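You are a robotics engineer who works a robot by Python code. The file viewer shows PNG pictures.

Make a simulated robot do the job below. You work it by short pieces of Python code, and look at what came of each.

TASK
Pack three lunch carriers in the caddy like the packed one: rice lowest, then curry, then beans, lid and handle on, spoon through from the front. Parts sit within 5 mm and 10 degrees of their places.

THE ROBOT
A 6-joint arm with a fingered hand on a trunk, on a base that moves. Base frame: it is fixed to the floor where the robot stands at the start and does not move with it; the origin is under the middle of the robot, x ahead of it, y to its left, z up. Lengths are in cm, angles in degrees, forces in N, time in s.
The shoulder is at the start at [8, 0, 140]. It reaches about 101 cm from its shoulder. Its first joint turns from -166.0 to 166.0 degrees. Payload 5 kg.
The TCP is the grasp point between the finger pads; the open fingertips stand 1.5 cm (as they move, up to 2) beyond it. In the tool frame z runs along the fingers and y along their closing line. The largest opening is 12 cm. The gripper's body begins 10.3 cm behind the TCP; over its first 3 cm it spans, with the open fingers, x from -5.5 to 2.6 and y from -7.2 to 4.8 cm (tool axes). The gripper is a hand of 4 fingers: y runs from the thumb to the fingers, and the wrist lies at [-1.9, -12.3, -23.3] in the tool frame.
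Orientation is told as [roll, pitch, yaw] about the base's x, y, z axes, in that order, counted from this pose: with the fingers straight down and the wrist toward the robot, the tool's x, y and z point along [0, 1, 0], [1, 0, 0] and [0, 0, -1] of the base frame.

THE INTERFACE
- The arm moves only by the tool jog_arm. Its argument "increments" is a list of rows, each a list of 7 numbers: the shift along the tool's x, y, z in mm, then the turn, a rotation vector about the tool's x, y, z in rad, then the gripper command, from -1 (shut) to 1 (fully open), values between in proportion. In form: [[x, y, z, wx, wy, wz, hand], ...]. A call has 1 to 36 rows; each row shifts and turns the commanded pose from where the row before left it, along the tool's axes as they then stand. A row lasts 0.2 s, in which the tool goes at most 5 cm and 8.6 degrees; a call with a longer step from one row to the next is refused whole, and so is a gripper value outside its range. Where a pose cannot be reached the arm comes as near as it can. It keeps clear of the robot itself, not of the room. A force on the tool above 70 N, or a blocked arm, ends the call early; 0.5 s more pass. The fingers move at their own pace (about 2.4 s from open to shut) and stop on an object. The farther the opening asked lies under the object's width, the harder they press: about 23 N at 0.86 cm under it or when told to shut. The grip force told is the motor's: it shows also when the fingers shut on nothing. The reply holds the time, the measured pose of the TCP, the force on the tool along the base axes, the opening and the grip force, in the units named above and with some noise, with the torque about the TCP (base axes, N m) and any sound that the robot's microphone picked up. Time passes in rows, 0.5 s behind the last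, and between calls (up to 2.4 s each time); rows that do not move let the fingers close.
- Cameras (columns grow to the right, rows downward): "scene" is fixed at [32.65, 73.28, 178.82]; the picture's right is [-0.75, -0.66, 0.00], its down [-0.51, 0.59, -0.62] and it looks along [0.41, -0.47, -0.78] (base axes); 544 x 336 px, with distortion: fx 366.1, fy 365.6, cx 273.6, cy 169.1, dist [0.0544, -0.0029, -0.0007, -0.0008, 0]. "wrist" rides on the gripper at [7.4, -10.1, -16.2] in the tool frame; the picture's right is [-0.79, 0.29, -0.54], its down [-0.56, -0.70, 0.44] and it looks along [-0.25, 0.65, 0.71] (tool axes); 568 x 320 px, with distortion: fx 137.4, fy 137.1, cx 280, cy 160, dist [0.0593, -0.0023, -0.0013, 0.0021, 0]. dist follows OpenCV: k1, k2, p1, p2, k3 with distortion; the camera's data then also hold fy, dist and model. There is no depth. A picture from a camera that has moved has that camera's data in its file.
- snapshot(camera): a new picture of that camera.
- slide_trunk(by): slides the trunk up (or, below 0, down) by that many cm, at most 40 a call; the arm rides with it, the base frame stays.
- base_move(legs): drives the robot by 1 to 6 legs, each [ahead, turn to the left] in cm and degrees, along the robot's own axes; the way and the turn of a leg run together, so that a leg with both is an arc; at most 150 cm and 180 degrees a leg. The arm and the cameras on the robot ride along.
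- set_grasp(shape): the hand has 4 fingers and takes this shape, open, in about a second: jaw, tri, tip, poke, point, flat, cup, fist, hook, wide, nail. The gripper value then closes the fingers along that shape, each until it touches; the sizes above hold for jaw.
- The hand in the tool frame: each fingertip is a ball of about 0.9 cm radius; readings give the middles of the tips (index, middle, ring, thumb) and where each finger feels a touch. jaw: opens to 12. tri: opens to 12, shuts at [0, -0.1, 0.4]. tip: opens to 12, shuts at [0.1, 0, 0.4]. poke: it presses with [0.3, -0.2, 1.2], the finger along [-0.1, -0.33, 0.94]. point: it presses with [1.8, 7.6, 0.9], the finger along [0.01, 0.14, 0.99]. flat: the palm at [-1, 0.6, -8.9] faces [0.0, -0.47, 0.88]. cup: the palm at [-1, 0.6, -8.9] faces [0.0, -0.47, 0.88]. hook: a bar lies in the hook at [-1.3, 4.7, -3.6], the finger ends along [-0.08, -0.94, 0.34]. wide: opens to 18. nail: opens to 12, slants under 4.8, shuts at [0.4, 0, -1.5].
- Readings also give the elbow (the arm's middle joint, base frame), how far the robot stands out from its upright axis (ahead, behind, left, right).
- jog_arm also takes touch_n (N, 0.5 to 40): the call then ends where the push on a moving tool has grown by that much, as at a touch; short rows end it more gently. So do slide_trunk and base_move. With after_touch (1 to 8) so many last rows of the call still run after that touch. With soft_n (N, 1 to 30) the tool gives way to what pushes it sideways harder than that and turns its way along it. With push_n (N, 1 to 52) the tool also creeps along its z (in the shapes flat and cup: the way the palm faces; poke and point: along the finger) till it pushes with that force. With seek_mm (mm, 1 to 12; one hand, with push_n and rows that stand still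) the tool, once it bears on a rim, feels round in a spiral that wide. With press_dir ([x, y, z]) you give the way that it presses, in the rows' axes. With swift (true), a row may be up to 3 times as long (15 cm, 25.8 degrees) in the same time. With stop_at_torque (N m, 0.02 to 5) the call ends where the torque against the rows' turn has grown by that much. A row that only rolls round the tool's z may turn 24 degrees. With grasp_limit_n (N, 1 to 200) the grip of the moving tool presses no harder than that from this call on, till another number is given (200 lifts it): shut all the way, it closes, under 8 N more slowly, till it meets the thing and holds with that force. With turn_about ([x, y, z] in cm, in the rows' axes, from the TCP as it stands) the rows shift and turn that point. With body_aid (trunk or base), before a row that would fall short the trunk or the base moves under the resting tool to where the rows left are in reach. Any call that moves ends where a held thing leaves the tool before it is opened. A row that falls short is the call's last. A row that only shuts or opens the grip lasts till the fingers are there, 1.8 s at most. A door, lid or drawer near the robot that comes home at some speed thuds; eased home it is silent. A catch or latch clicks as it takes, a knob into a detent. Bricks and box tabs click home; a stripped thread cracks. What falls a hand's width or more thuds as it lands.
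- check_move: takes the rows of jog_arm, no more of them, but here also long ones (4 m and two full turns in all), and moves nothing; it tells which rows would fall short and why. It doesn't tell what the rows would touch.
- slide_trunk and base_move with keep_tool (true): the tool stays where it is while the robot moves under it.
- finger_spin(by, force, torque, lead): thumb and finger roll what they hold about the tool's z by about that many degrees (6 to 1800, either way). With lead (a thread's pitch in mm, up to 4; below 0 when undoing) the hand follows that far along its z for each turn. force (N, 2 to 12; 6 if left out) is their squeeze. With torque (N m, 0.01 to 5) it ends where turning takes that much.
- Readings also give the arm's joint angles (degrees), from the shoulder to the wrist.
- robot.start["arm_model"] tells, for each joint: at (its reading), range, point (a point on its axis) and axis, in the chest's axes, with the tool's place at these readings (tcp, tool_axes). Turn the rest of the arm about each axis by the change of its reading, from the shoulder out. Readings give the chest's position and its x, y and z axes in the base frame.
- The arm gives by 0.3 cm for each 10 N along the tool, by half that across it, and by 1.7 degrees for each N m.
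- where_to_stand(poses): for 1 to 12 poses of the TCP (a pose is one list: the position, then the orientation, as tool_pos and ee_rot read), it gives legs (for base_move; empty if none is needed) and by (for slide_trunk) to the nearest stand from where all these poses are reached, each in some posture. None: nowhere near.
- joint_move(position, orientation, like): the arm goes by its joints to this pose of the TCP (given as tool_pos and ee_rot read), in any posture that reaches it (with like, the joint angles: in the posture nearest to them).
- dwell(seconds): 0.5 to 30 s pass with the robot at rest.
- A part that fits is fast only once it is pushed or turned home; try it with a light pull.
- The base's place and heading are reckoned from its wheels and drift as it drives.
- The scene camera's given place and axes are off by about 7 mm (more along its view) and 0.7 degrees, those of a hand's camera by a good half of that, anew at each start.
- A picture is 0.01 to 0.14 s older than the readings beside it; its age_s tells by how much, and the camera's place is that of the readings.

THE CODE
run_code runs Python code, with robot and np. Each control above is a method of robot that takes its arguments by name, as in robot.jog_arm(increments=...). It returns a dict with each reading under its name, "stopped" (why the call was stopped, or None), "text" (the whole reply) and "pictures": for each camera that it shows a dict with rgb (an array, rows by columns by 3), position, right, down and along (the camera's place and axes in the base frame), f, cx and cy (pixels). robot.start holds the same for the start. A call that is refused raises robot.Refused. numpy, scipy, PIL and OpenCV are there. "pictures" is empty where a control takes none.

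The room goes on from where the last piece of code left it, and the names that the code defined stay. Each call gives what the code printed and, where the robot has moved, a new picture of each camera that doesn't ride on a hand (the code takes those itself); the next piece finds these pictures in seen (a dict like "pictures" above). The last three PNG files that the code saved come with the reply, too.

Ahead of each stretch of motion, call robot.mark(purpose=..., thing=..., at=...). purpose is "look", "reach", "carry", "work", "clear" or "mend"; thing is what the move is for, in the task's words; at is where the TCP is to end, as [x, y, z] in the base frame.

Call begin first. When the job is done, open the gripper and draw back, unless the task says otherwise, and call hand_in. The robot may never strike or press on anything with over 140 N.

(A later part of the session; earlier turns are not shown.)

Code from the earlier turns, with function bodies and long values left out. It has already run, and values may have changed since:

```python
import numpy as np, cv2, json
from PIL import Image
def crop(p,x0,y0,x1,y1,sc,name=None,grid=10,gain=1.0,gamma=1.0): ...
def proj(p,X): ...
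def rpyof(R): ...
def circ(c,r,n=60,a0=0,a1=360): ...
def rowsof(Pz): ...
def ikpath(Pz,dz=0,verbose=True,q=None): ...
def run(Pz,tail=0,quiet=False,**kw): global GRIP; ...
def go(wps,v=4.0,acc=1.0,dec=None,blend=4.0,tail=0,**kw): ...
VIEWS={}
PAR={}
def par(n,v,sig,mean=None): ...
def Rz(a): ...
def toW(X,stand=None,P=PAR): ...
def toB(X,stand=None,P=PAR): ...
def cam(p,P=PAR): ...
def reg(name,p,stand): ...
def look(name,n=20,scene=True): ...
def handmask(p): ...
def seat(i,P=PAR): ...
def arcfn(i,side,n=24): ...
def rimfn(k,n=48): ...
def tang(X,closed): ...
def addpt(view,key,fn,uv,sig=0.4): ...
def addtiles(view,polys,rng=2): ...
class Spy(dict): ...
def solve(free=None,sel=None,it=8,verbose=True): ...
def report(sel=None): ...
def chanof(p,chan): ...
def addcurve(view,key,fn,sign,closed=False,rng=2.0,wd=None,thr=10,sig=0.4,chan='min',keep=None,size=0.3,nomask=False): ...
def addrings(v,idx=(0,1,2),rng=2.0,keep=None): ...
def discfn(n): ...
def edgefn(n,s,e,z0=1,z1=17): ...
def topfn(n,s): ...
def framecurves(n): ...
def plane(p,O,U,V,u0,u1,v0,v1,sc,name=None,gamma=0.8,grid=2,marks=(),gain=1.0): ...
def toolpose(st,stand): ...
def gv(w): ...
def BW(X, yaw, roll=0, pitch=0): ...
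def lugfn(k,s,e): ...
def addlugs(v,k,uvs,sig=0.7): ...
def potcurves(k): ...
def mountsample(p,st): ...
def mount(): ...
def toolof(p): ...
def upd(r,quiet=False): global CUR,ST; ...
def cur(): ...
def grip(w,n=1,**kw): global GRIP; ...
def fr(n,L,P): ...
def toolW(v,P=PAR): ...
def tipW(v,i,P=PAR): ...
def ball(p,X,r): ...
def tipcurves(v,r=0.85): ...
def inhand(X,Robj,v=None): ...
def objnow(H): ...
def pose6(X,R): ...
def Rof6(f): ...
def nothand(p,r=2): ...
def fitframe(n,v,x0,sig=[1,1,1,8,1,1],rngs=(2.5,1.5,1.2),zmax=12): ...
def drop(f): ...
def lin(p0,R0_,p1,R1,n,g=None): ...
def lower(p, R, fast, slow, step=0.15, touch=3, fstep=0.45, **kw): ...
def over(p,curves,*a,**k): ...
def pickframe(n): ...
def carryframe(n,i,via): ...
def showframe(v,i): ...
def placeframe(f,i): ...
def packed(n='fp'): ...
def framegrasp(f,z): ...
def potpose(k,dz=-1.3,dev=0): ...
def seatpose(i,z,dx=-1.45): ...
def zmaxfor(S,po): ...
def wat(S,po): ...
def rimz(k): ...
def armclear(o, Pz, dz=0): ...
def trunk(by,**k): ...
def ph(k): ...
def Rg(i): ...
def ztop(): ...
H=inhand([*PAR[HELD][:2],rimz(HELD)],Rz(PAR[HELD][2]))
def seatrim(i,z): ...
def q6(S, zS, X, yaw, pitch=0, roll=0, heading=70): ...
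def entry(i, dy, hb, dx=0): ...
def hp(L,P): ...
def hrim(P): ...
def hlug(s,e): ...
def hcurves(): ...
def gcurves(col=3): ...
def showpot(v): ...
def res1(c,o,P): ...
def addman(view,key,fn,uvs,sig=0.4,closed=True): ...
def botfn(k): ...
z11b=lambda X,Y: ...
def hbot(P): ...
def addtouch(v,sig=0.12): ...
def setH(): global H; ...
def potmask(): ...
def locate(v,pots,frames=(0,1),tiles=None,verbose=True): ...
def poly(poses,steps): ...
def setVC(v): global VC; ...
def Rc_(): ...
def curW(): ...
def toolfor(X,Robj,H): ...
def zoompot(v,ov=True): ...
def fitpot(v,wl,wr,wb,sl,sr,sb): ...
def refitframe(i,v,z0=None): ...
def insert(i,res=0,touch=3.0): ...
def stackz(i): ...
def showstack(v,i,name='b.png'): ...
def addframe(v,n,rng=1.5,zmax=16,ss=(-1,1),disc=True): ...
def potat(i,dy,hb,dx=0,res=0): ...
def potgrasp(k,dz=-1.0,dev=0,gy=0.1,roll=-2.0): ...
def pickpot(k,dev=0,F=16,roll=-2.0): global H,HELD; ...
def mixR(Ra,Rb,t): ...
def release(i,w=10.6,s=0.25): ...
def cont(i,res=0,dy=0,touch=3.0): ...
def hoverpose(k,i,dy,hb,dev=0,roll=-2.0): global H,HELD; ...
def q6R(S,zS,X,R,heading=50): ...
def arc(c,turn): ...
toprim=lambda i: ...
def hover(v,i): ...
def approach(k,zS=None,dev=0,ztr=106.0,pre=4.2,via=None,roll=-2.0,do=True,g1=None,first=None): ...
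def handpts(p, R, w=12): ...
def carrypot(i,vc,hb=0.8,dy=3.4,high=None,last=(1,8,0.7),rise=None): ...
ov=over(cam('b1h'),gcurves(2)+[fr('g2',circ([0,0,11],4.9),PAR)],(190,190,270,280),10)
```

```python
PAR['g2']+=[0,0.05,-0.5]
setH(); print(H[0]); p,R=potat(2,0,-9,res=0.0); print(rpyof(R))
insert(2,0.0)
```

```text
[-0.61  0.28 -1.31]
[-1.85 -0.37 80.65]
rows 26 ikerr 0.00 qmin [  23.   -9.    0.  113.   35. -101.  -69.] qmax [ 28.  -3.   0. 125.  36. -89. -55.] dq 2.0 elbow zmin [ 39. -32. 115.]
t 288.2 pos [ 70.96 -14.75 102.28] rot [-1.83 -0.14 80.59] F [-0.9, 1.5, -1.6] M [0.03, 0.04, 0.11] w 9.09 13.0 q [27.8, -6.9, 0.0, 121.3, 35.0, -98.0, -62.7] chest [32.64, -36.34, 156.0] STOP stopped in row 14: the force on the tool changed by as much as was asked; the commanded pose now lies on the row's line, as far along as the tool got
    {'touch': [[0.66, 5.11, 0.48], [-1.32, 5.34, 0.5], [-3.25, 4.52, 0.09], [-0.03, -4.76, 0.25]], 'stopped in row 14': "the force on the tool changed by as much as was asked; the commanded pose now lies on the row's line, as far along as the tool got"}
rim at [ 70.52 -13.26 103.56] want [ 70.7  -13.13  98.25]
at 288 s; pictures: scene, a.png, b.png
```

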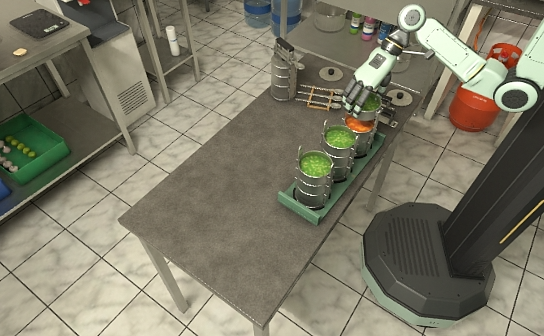

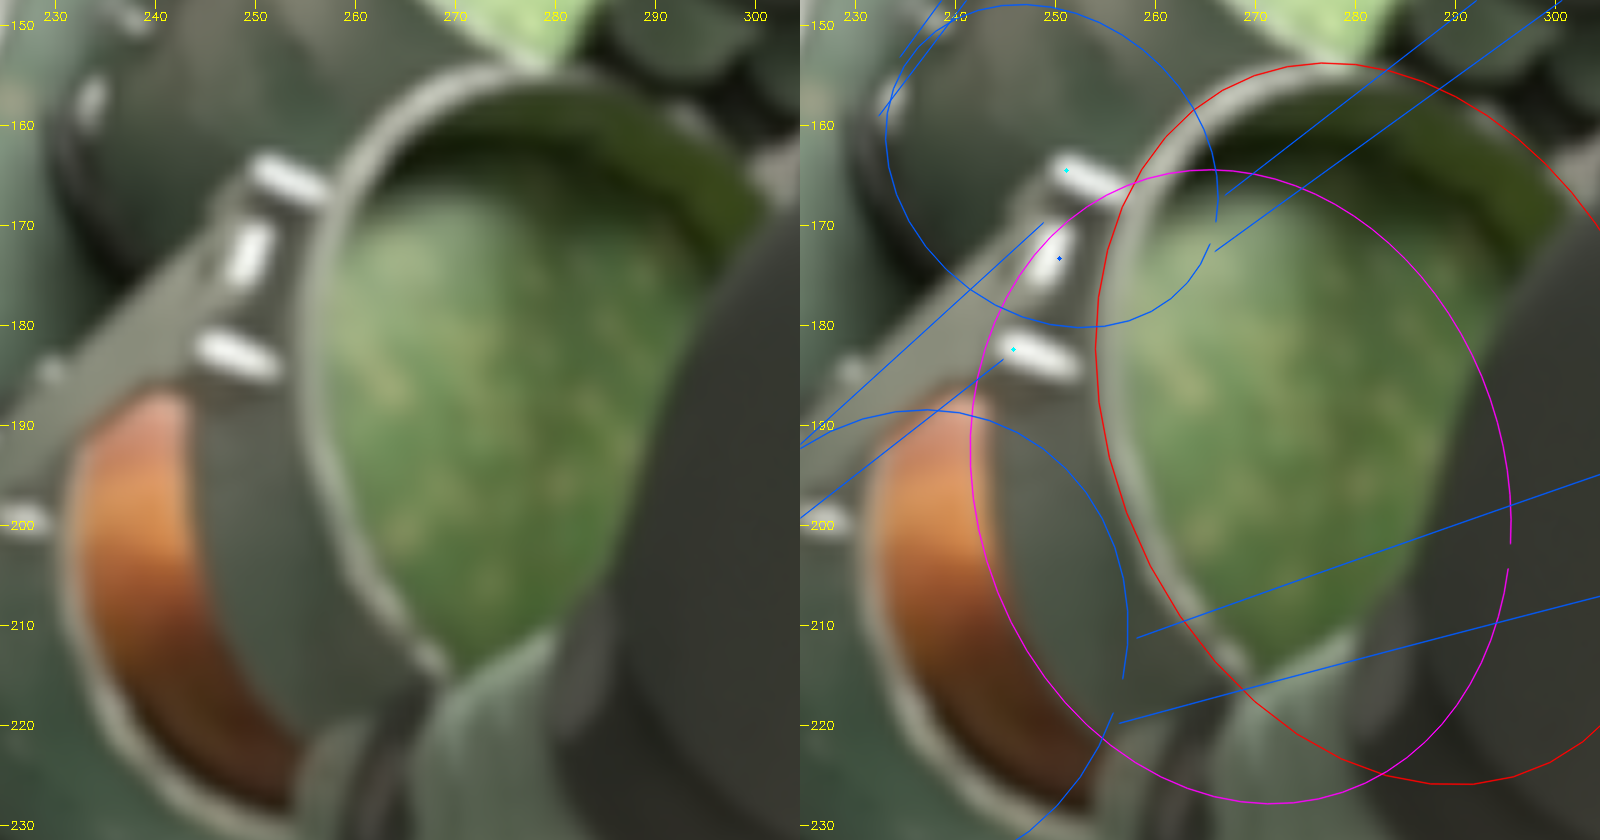

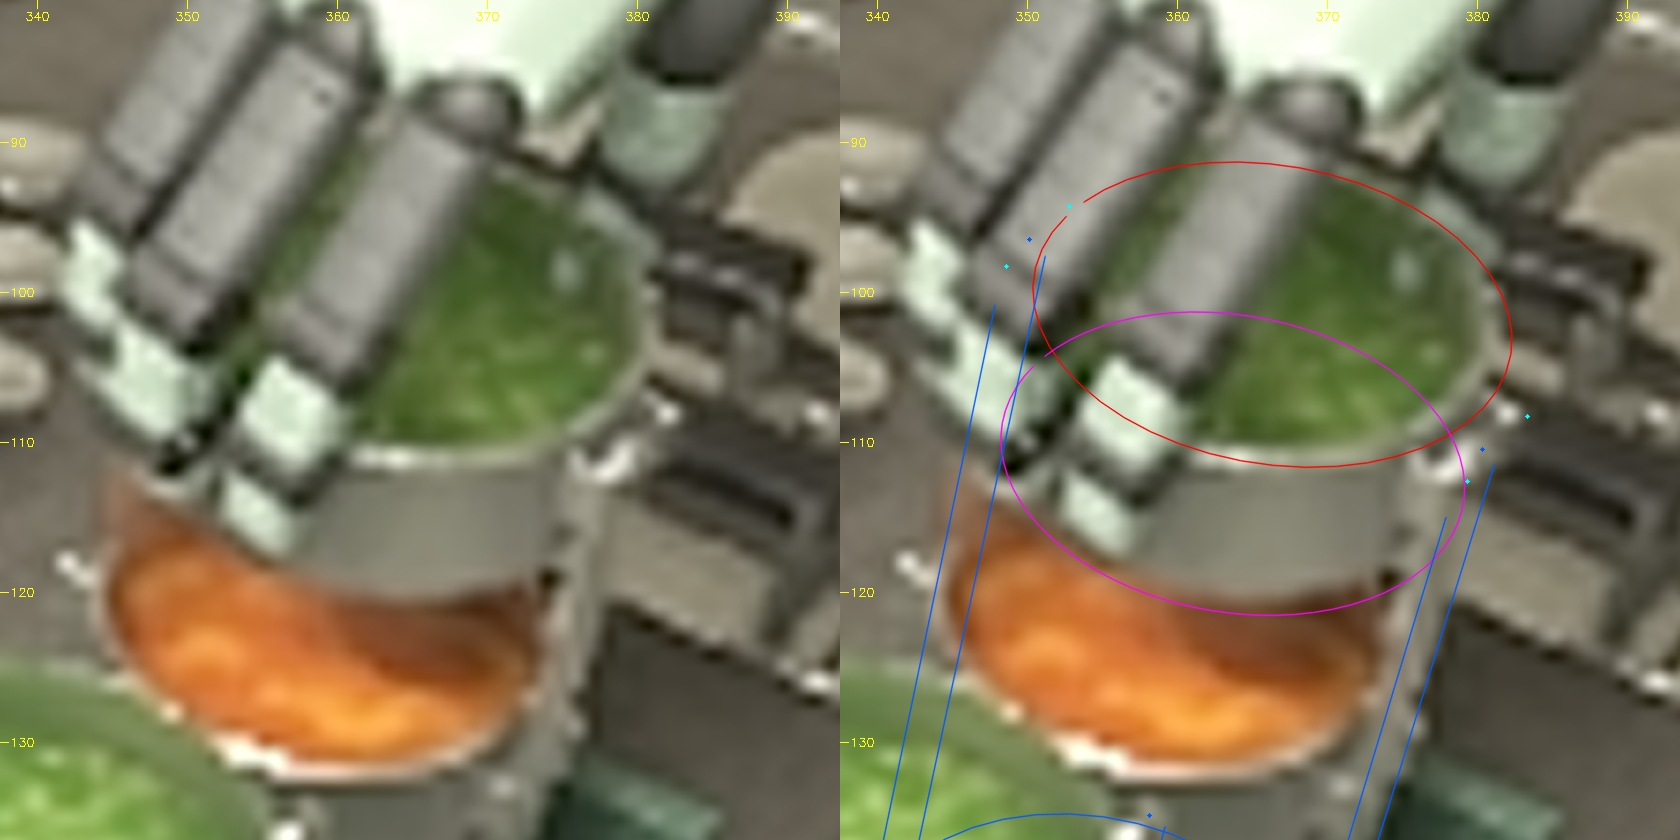

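```python
PAR['g2']+=[0,0.0,1.1]
cont(2,dy=0.03)
```

```text
rows 15 ikerr 0.00 qmin [ 28.  -8.   0. 112.  35. -98. -70.] qmax [ 28.  -7.   0. 121.  36. -90. -63.] dq 2.0 elbow zmin [ 38. -32. 115.]
t 291.7 pos [ 71.12 -14.57  97.31] rot [-2.06 -0.42 81.26] F [-0.5, 0.7, -1.2] M [-0.01, 0.0, 0.06] w 9.08 13.0 q [27.8, -8.7, 0.0, 114.4, 34.9, -91.0, -68.3] chest [32.65, -36.35, 155.99] STOP stopped in row 11: the force on the tool changed by as much as was asked; the commanded pose now lies on the row's line, as far along as the tool got
    {'touch': [[0.51, 5.1, 0.49], [-1.4, 5.19, 0.55], [-3.22, 4.61, 0.06], [-0.02, -4.76, 0.27]], 'stopped in row 11': "the force on the tool changed by as much as was asked; the commanded pose now lies on the row's line, as far along as the tool got"}
rim at [ 70.67 -13.08  98.6 ] want [ 70.7  -13.13  98.25]
at 292 s; pictures: scene, a.png, b.png
```

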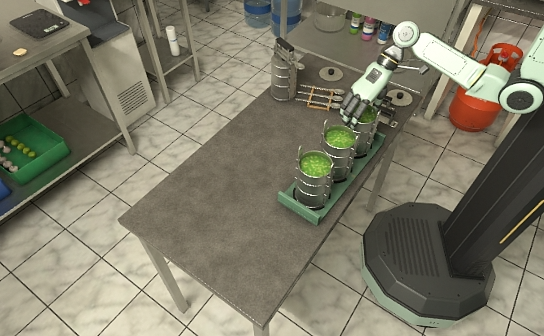

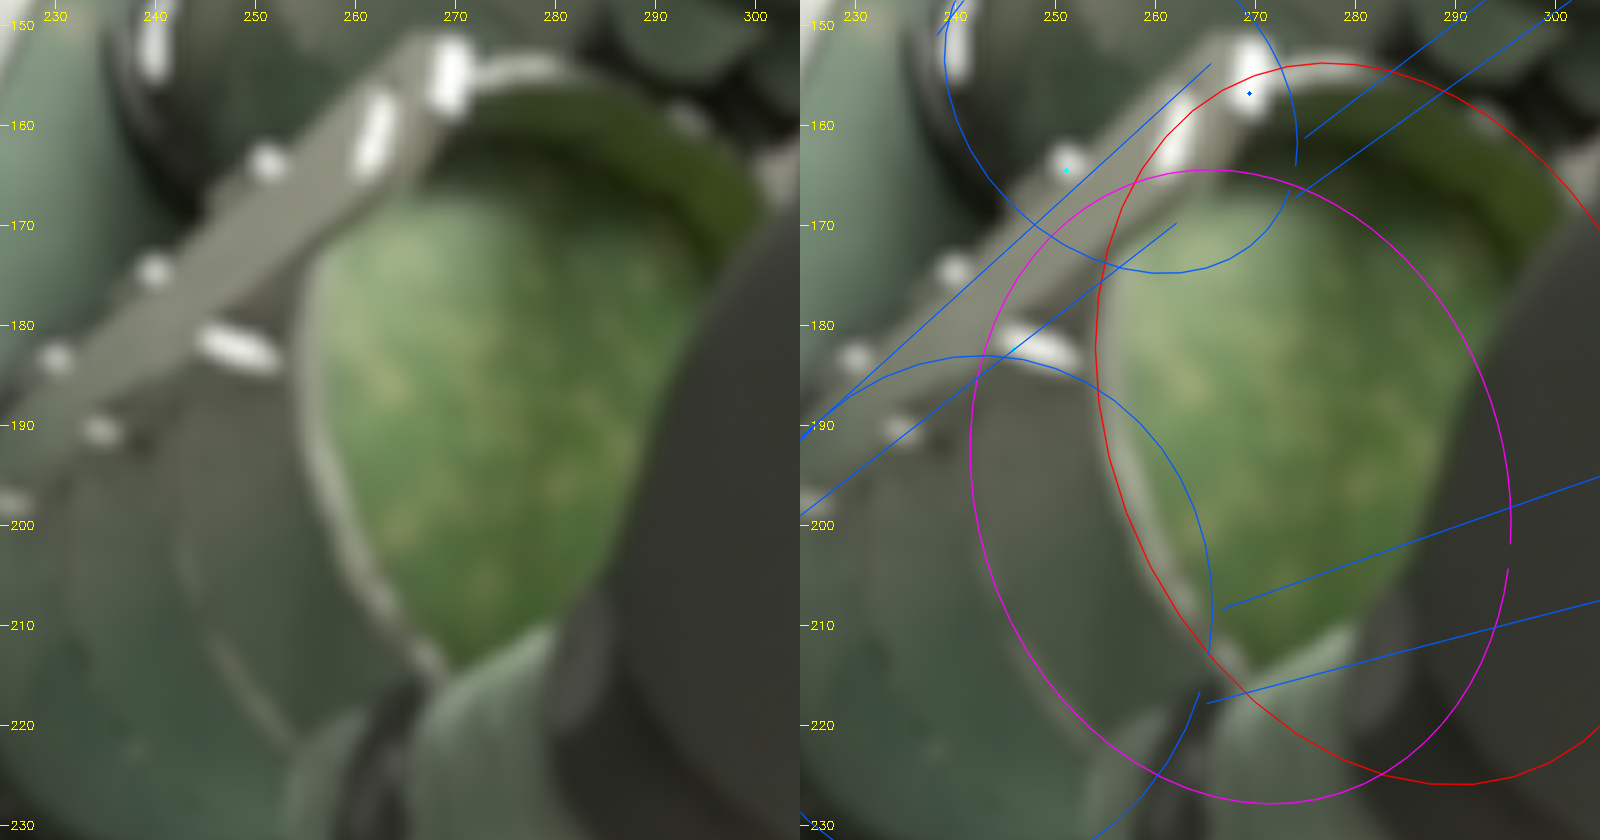

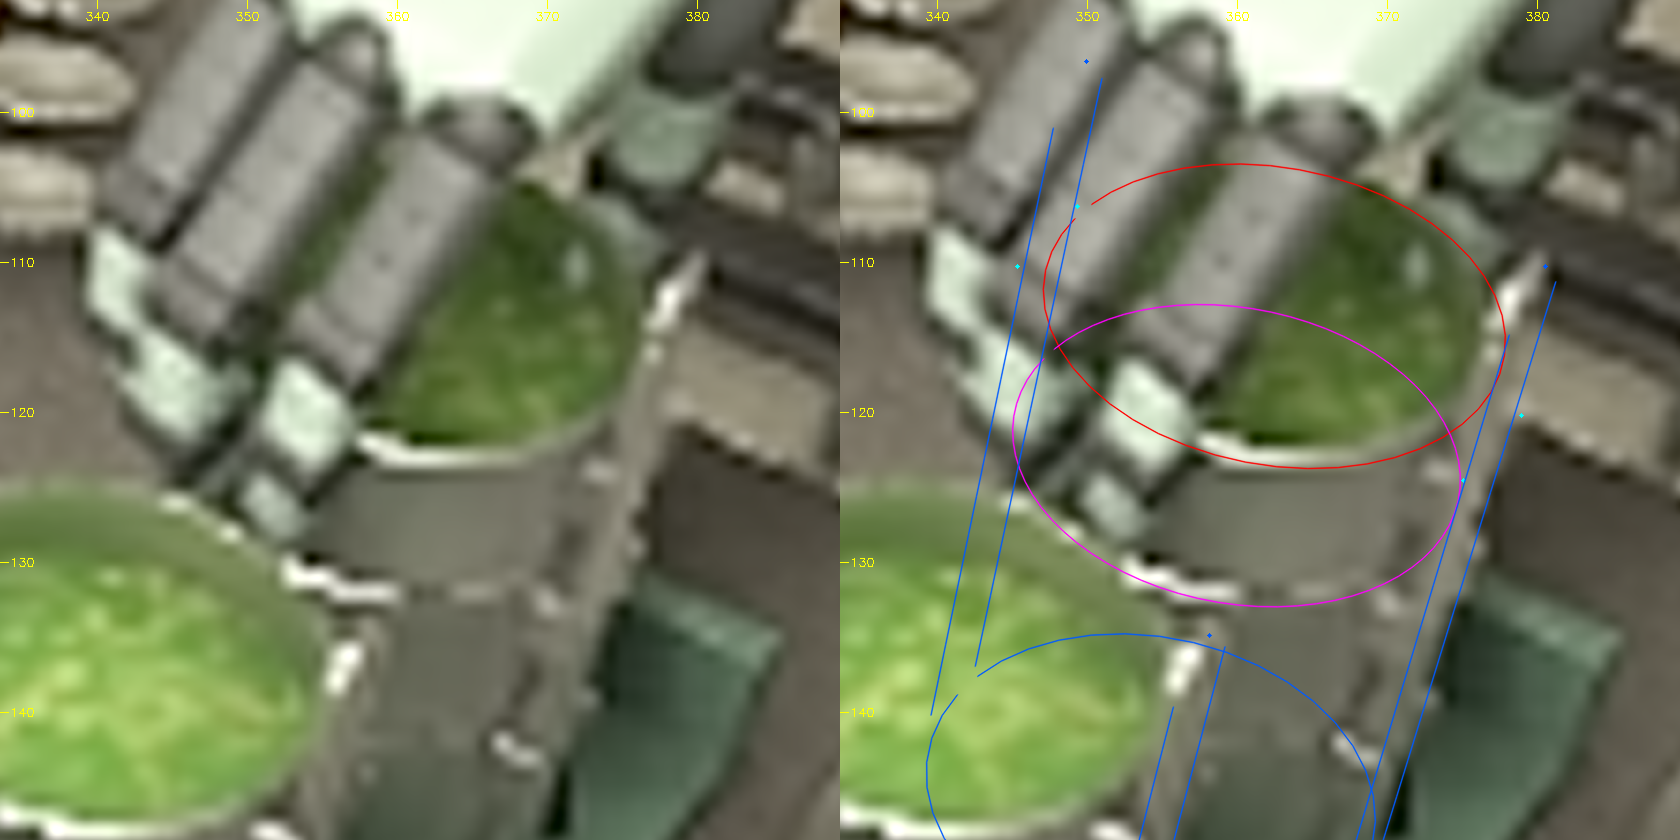

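```python
release(2,11.0,0.1)
look('b1rel')
names=[k for k in VIEWS if not k.endswith('_s')]
pts={'lidA':[100.5,-41,83],'lidB':[84.5,-45,83],'lidC':[72.5,-46,83],'h1':[75.5,-25,84],'sp':[95,-28,86],'ex':[109.4,-20,101]}
for v in names:
    if VIEWS[v]['cam']!='wrist': continue
    c=cam(v); s=v+' '+str(c['position'].round(0))
    for k,X in pts.items():
        X=np.array(X,float); u=proj(c,X)[0]; d=(X-c['position']); 
        if d@c['along']>0.3*np.linalg.norm(d) and 0<u[0]<568 and 0<u[1]<320 and not handmask(None)[int(u[1]),int(u[0])]: s+=' | %s (%d,%d) d%.0f'%(k,u[0],u[1],np.linalg.norm(d))
    if '|' in s: print(s)
crop(cam('c2pre_s'),262,30,422,140,10,'a.png',gamma=0.8)
```

```text
t 293.5 pos [ 71.27 -14.76  97.32] rot [-2.16 -0.48 81.03] F [0.4, 0.4, 0.2] M [0.02, -0.02, 0.0] w 10.79 0.1 q [28.1, -8.5, 0.0, 114.3, 35.0, -91.0, -68.5] chest [32.67, -36.39, 156.0]  
[[0.74, 6.39, 0.44], [-1.43, 6.38, 0.5], [-3.55, 6.42, 0.03], [-0.04, -6.62, 0.36]]
s0 [ 56. -21. 137.] | lidA (263,149) d72 | lidB (265,179) d65 | lidC (263,206) d61 | h1 (214,184) d56 | sp (238,144) d64 | ex (239,88) d64
W0 [ 39.  -9. 121.] | ex (320,84) d74
f0pre [ 77.  26. 122.] | lidB (376,259) d82 | lidC (389,303) d82 | h1 (350,284) d64 | sp (349,219) d67
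f0g [ 77.  26. 116.] | lidB (396,261) d79 | lidC (415,311) d79 | h1 (372,289) d60
f0c [ 58.  20. 119.] | lidB (386,266) d79 | lidC (395,313) d77 | h1 (350,265) d60
f0d [ 58.  20. 117.] | lidB (390,264) d78 | lidC (401,312) d76 | h1 (355,263) d58
f1pre [ 82.  11. 119.] | lidA (351,240) d66 | lidB (367,308) d66 | sp (333,244) d52
f1c [ 60.   7. 119.] | lidB (355,231) d68 | lidC (360,271) d65 | h1 (316,231) d50
f1d [ 59.   7. 117.] | lidB (357,243) d67 | lidC (362,287) d65 | h1 (317,240) d49
f2pre [ 90.  -4. 119.] | lidA (323,304) d52 | sp (284,299) d41
f2c [ 60.  -7. 119.] | lidB (333,226) d58 | lidC (332,269) d54
f2d [ 60.  -6. 117.] | lidB (337,227) d57 | lidC (337,271) d54
f2up [ 60.  -7. 126.] | lidB (317,229) d63 | lidC (314,268) d60
r2dn [ 62. -25. 103.] | h1 (252,318) d23
r2rel [ 63. -25. 103.] | h1 (252,316) d23
c2dn [ 62. -24. 108.] | h1 (248,310) d28
b1h [ 61. -19. 122.] | h1 (225,309) d41 | ex (415,316) d52
b1dn [ 61. -22. 118.] | h1 (239,280) d37 | sp (319,314) d47 | ex (424,291) d51
b1dn2 [ 61. -22. 113.] | h1 (247,288) d32
b1rel [ 61. -22. 113.] | h1 (246,286) d32
at 294 s; pictures: scene, a.png
```

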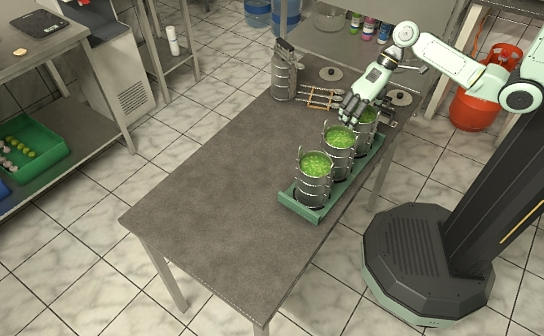

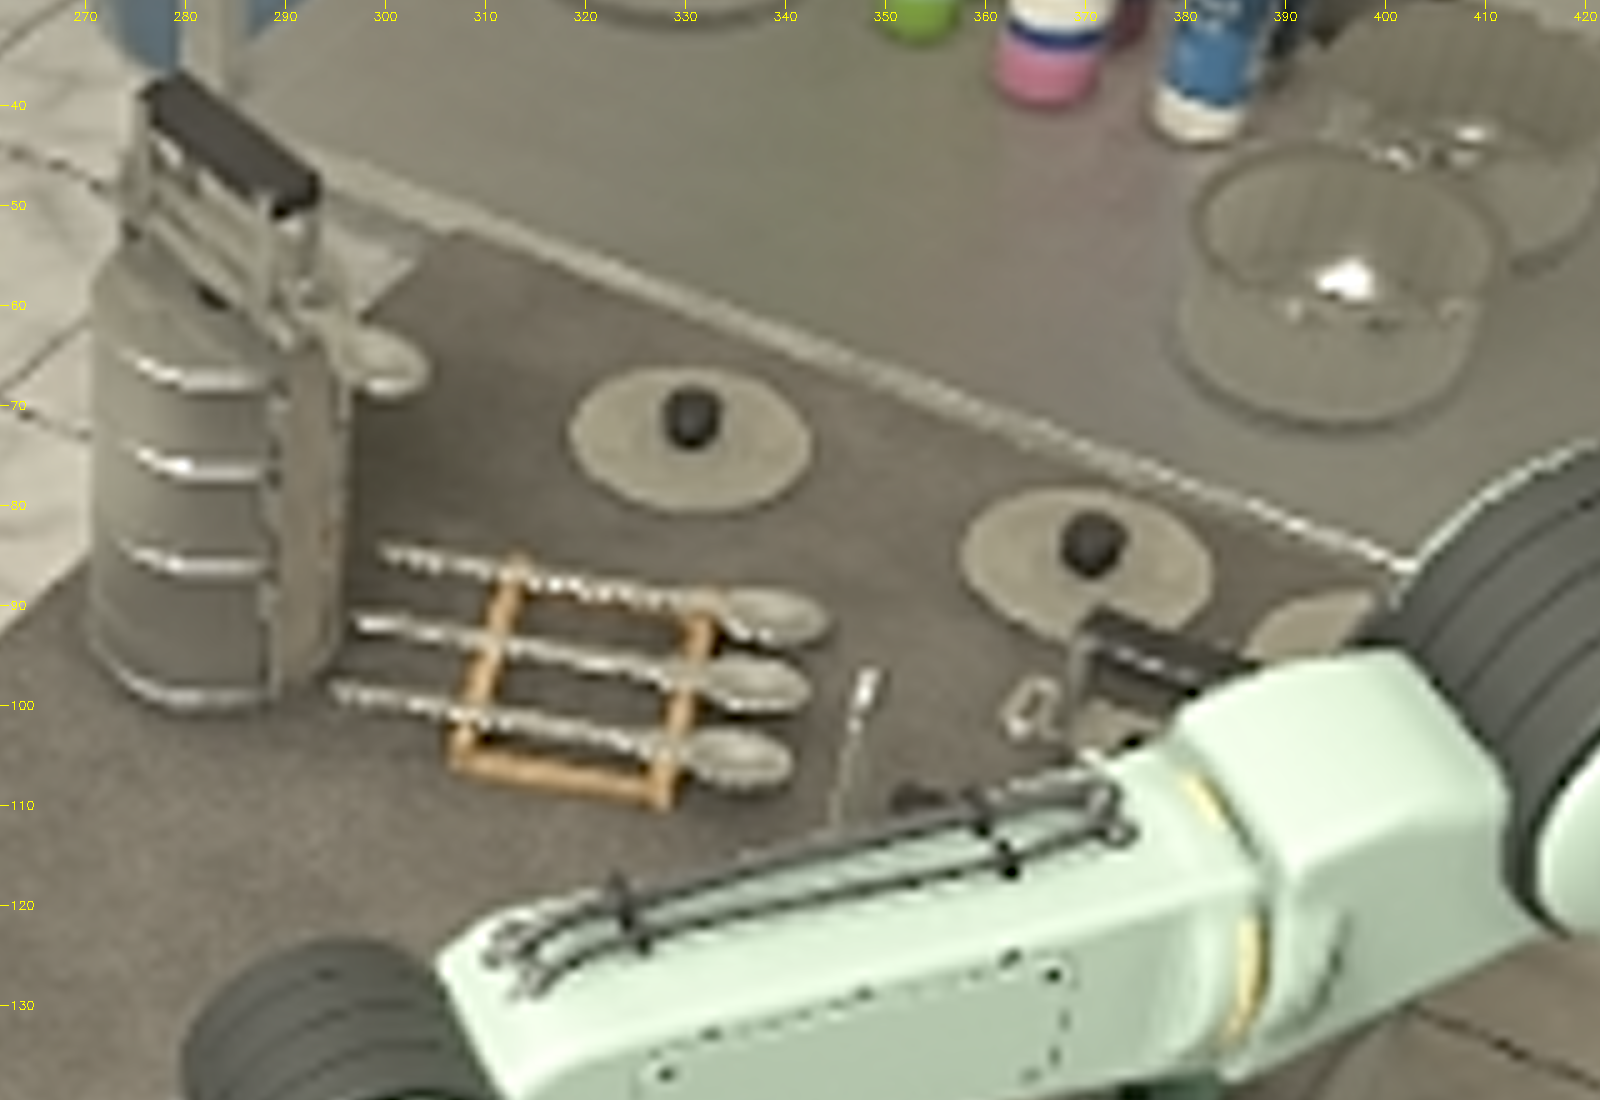

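```python
sv=[k for k in VIEWS if VIEWS[k]['cam']=='scene']; print(len(sv))
A=np.array([VIEWS[k]['rgb'].astype(np.float32) for k in sv]); ref=VIEWS['S0']['rgb'].astype(np.float32)
from scipy.ndimage import gaussian_filter as gf, maximum_filter
acc=np.zeros_like(ref); wt=np.zeros(ref.shape[:2]+(1,),np.float32)
med=np.median(A,axis=0)
for a in A:
    d=maximum_filter(np.abs(gf(a-med,(1,1,0))).max(2),5); w=(d<14)[...,None]; acc+=a*w; wt+=w
M=np.where(wt>0,acc/np.maximum(wt,1),med)
VIEWS['Smed']=dict(VIEWS['S0']); VIEWS['Smed']['rgb']=M; VIEWS['Smed']['name']='Smed'
crop(cam('Smed'),345,72,420,137,18,'a.png',gamma=0.7)
crop(cam('b1dn'),180,235,340,320,10,'b.png',gamma=0.8)
crop(cam('s0'),180,60,310,230,8,'c.png',gamma=0.8)
```

```text
58
at 294 s; pictures: a.png, b.png, c.png
```

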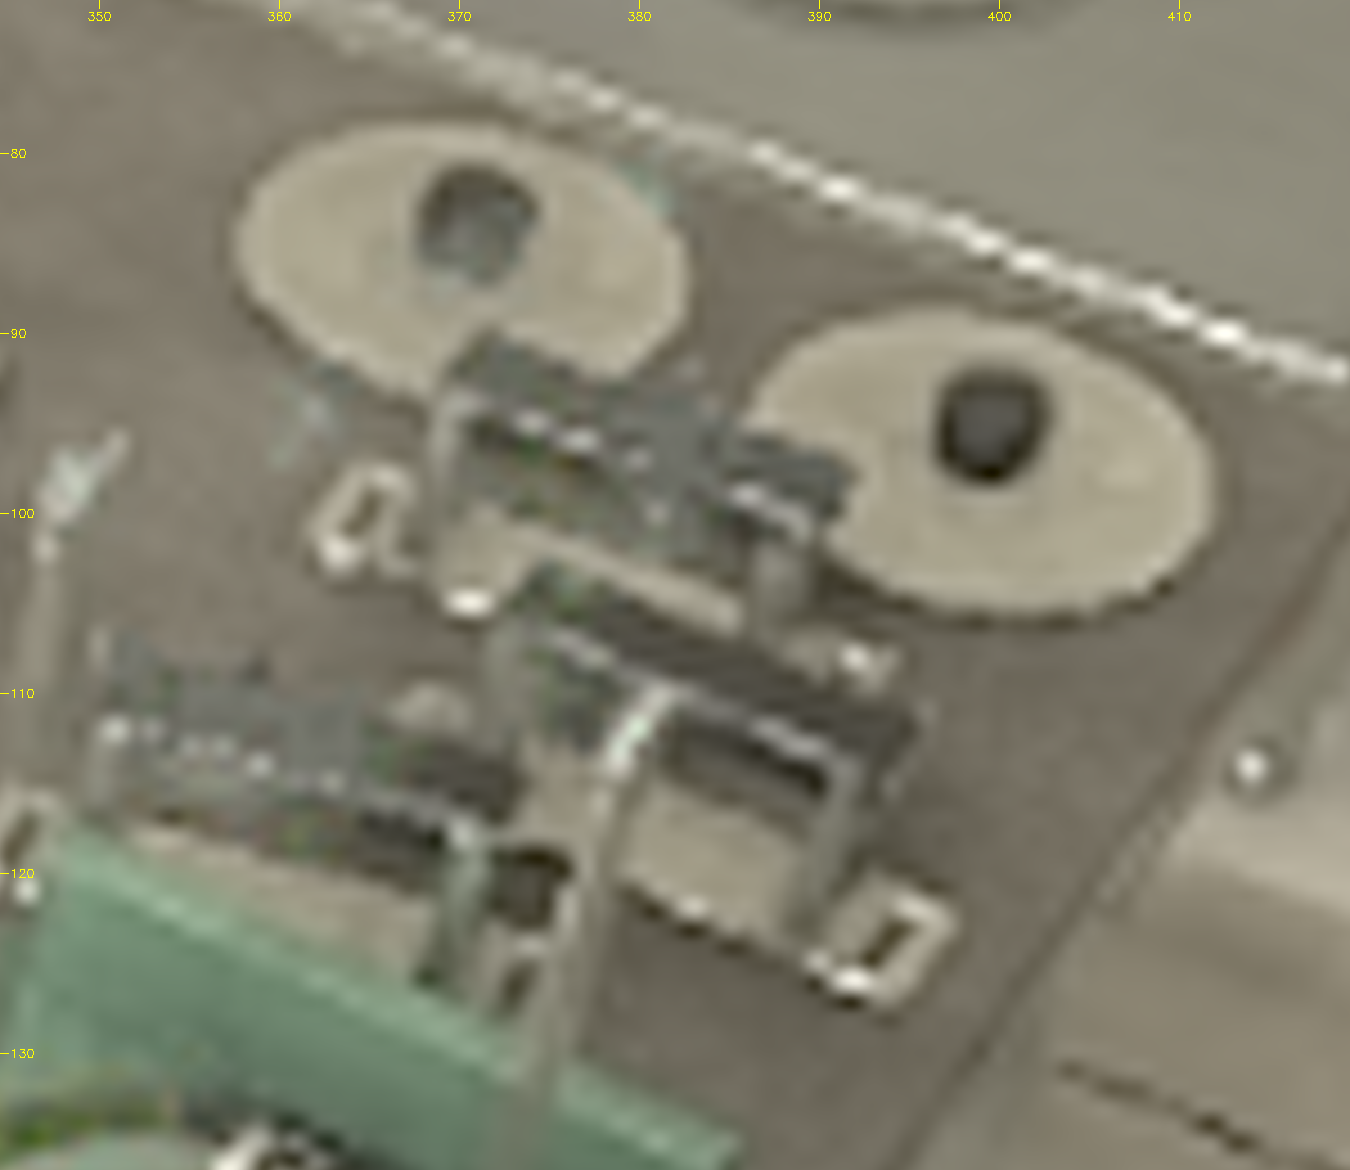

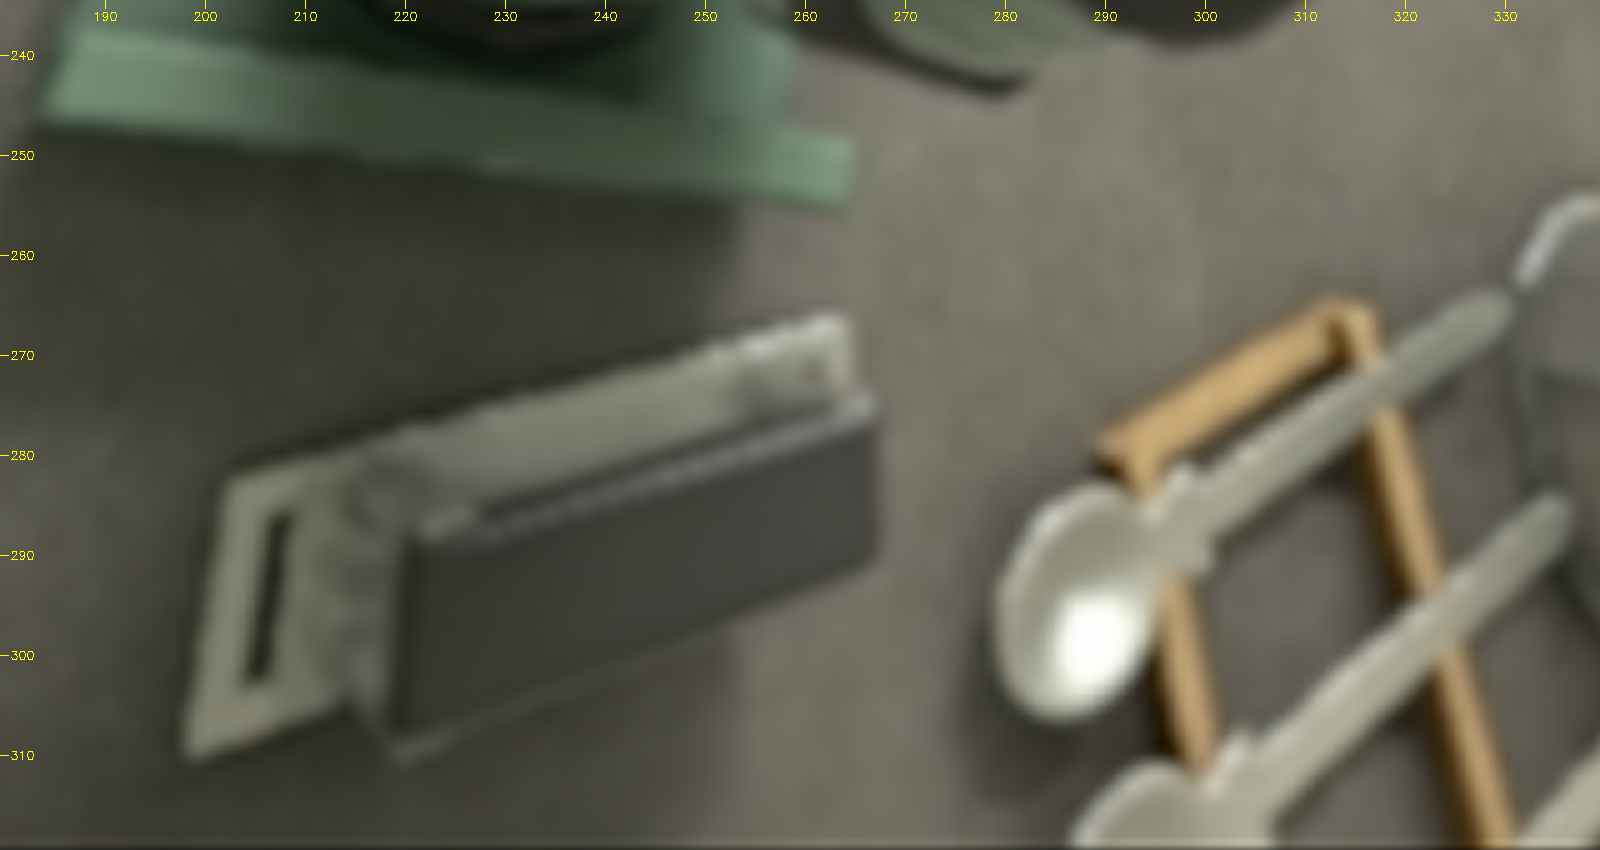

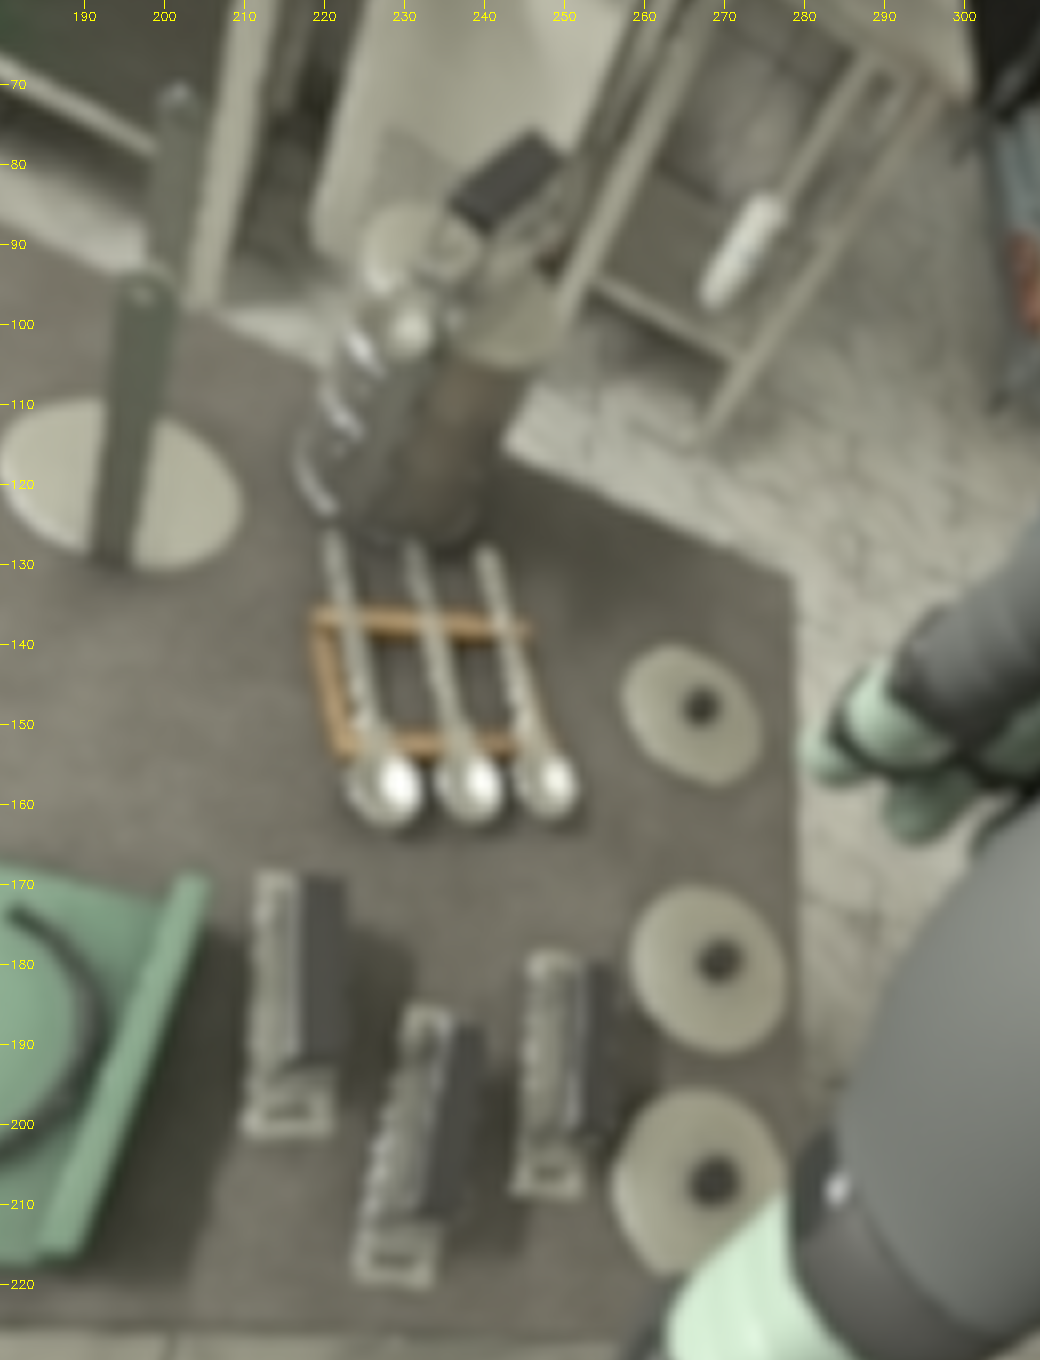

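```python
ref=VIEWS['st3_s']['rgb'].astype(np.float32); box=(slice(72,132),slice(352,420))
d=[np.abs(a[box]-ref[box]).mean() for a in A]; print([(k,round(float(x),1)) for k,x in zip(sv,d) if x<9])
ref=VIEWS['S0']['rgb'].astype(np.float32); box=(slice(30,112),slice(268,345))
d2=[np.abs(a[box]-ref[box]).mean() for a in A]; print([(k,round(float(x),1)) for k,x in zip(sv,d2) if x<9])
M1=A[np.array(d)<6].mean(0); M2=A[np.array(d2)<5.5].mean(0); M=M2.copy(); M[:,346:]=M1[:,346:]
VIEWS['Smed']['rgb']=M
crop(cam('Smed'),340,72,420,137,18,'a.png',gamma=0.7)
crop(cam('Smed'),265,32,350,114,16,'b.png',gamma=0.8)
Image.fromarray(np.vstack([np.hstack([crop(cam('f2c'),240,150,370,310,5,gamma=.8),crop(cam('f2up'),240,150,370,310,5,gamma=.8)]),np.hstack([crop(cam('f2pre'),240,160,370,320,5,gamma=.8),crop(cam('f1c'),270,150,400,310,5,gamma=.8)])])).save('c.png')
```

```text
[('st3_s', 0.0)]
[('s0_s', 0.7), ('S0', 0.0), ('f0c_s', 1.3), ('f0d_s', 0.7), ('f1c_s', 4.7), ('f1d_s', 5.8), ('f2c_s', 3.4), ('f2d_s', 3.5), ('f2up_s', 3.5), ('s1_s', 4.9), ('r3dn_s', 7.1), ('b2pre_s', 7.5), ('b2g_s', 7.5), ('r1pre_s', 3.4), ('r1g_s', 3.4), ('r1dn_s', 3.9), ('c1pre_s', 3.3), ('c1g_s', 3.3), ('c1dn_s', 4.6), ('b3dn2_s', 6.6), ('m_rel_s', 6.5), ('r2h_s', 3.8), ('r2dn_s', 3.3), ('r2rel_s', 3.3), ('c2pre_s', 3.3), ('c2g_s', 3.3), ('c2h_s', 4.2), ('c2dn_s', 3.3), ('b1pre_s', 3.3), ('b1g_s', 3.3), ('b1h_s', 4.9), ('b1dn_s', 3.7), ('b1dn2_s', 3.7), ('b1rel_s', 3.9)]
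at 294 s; pictures: a.png, b.png, c.png
```

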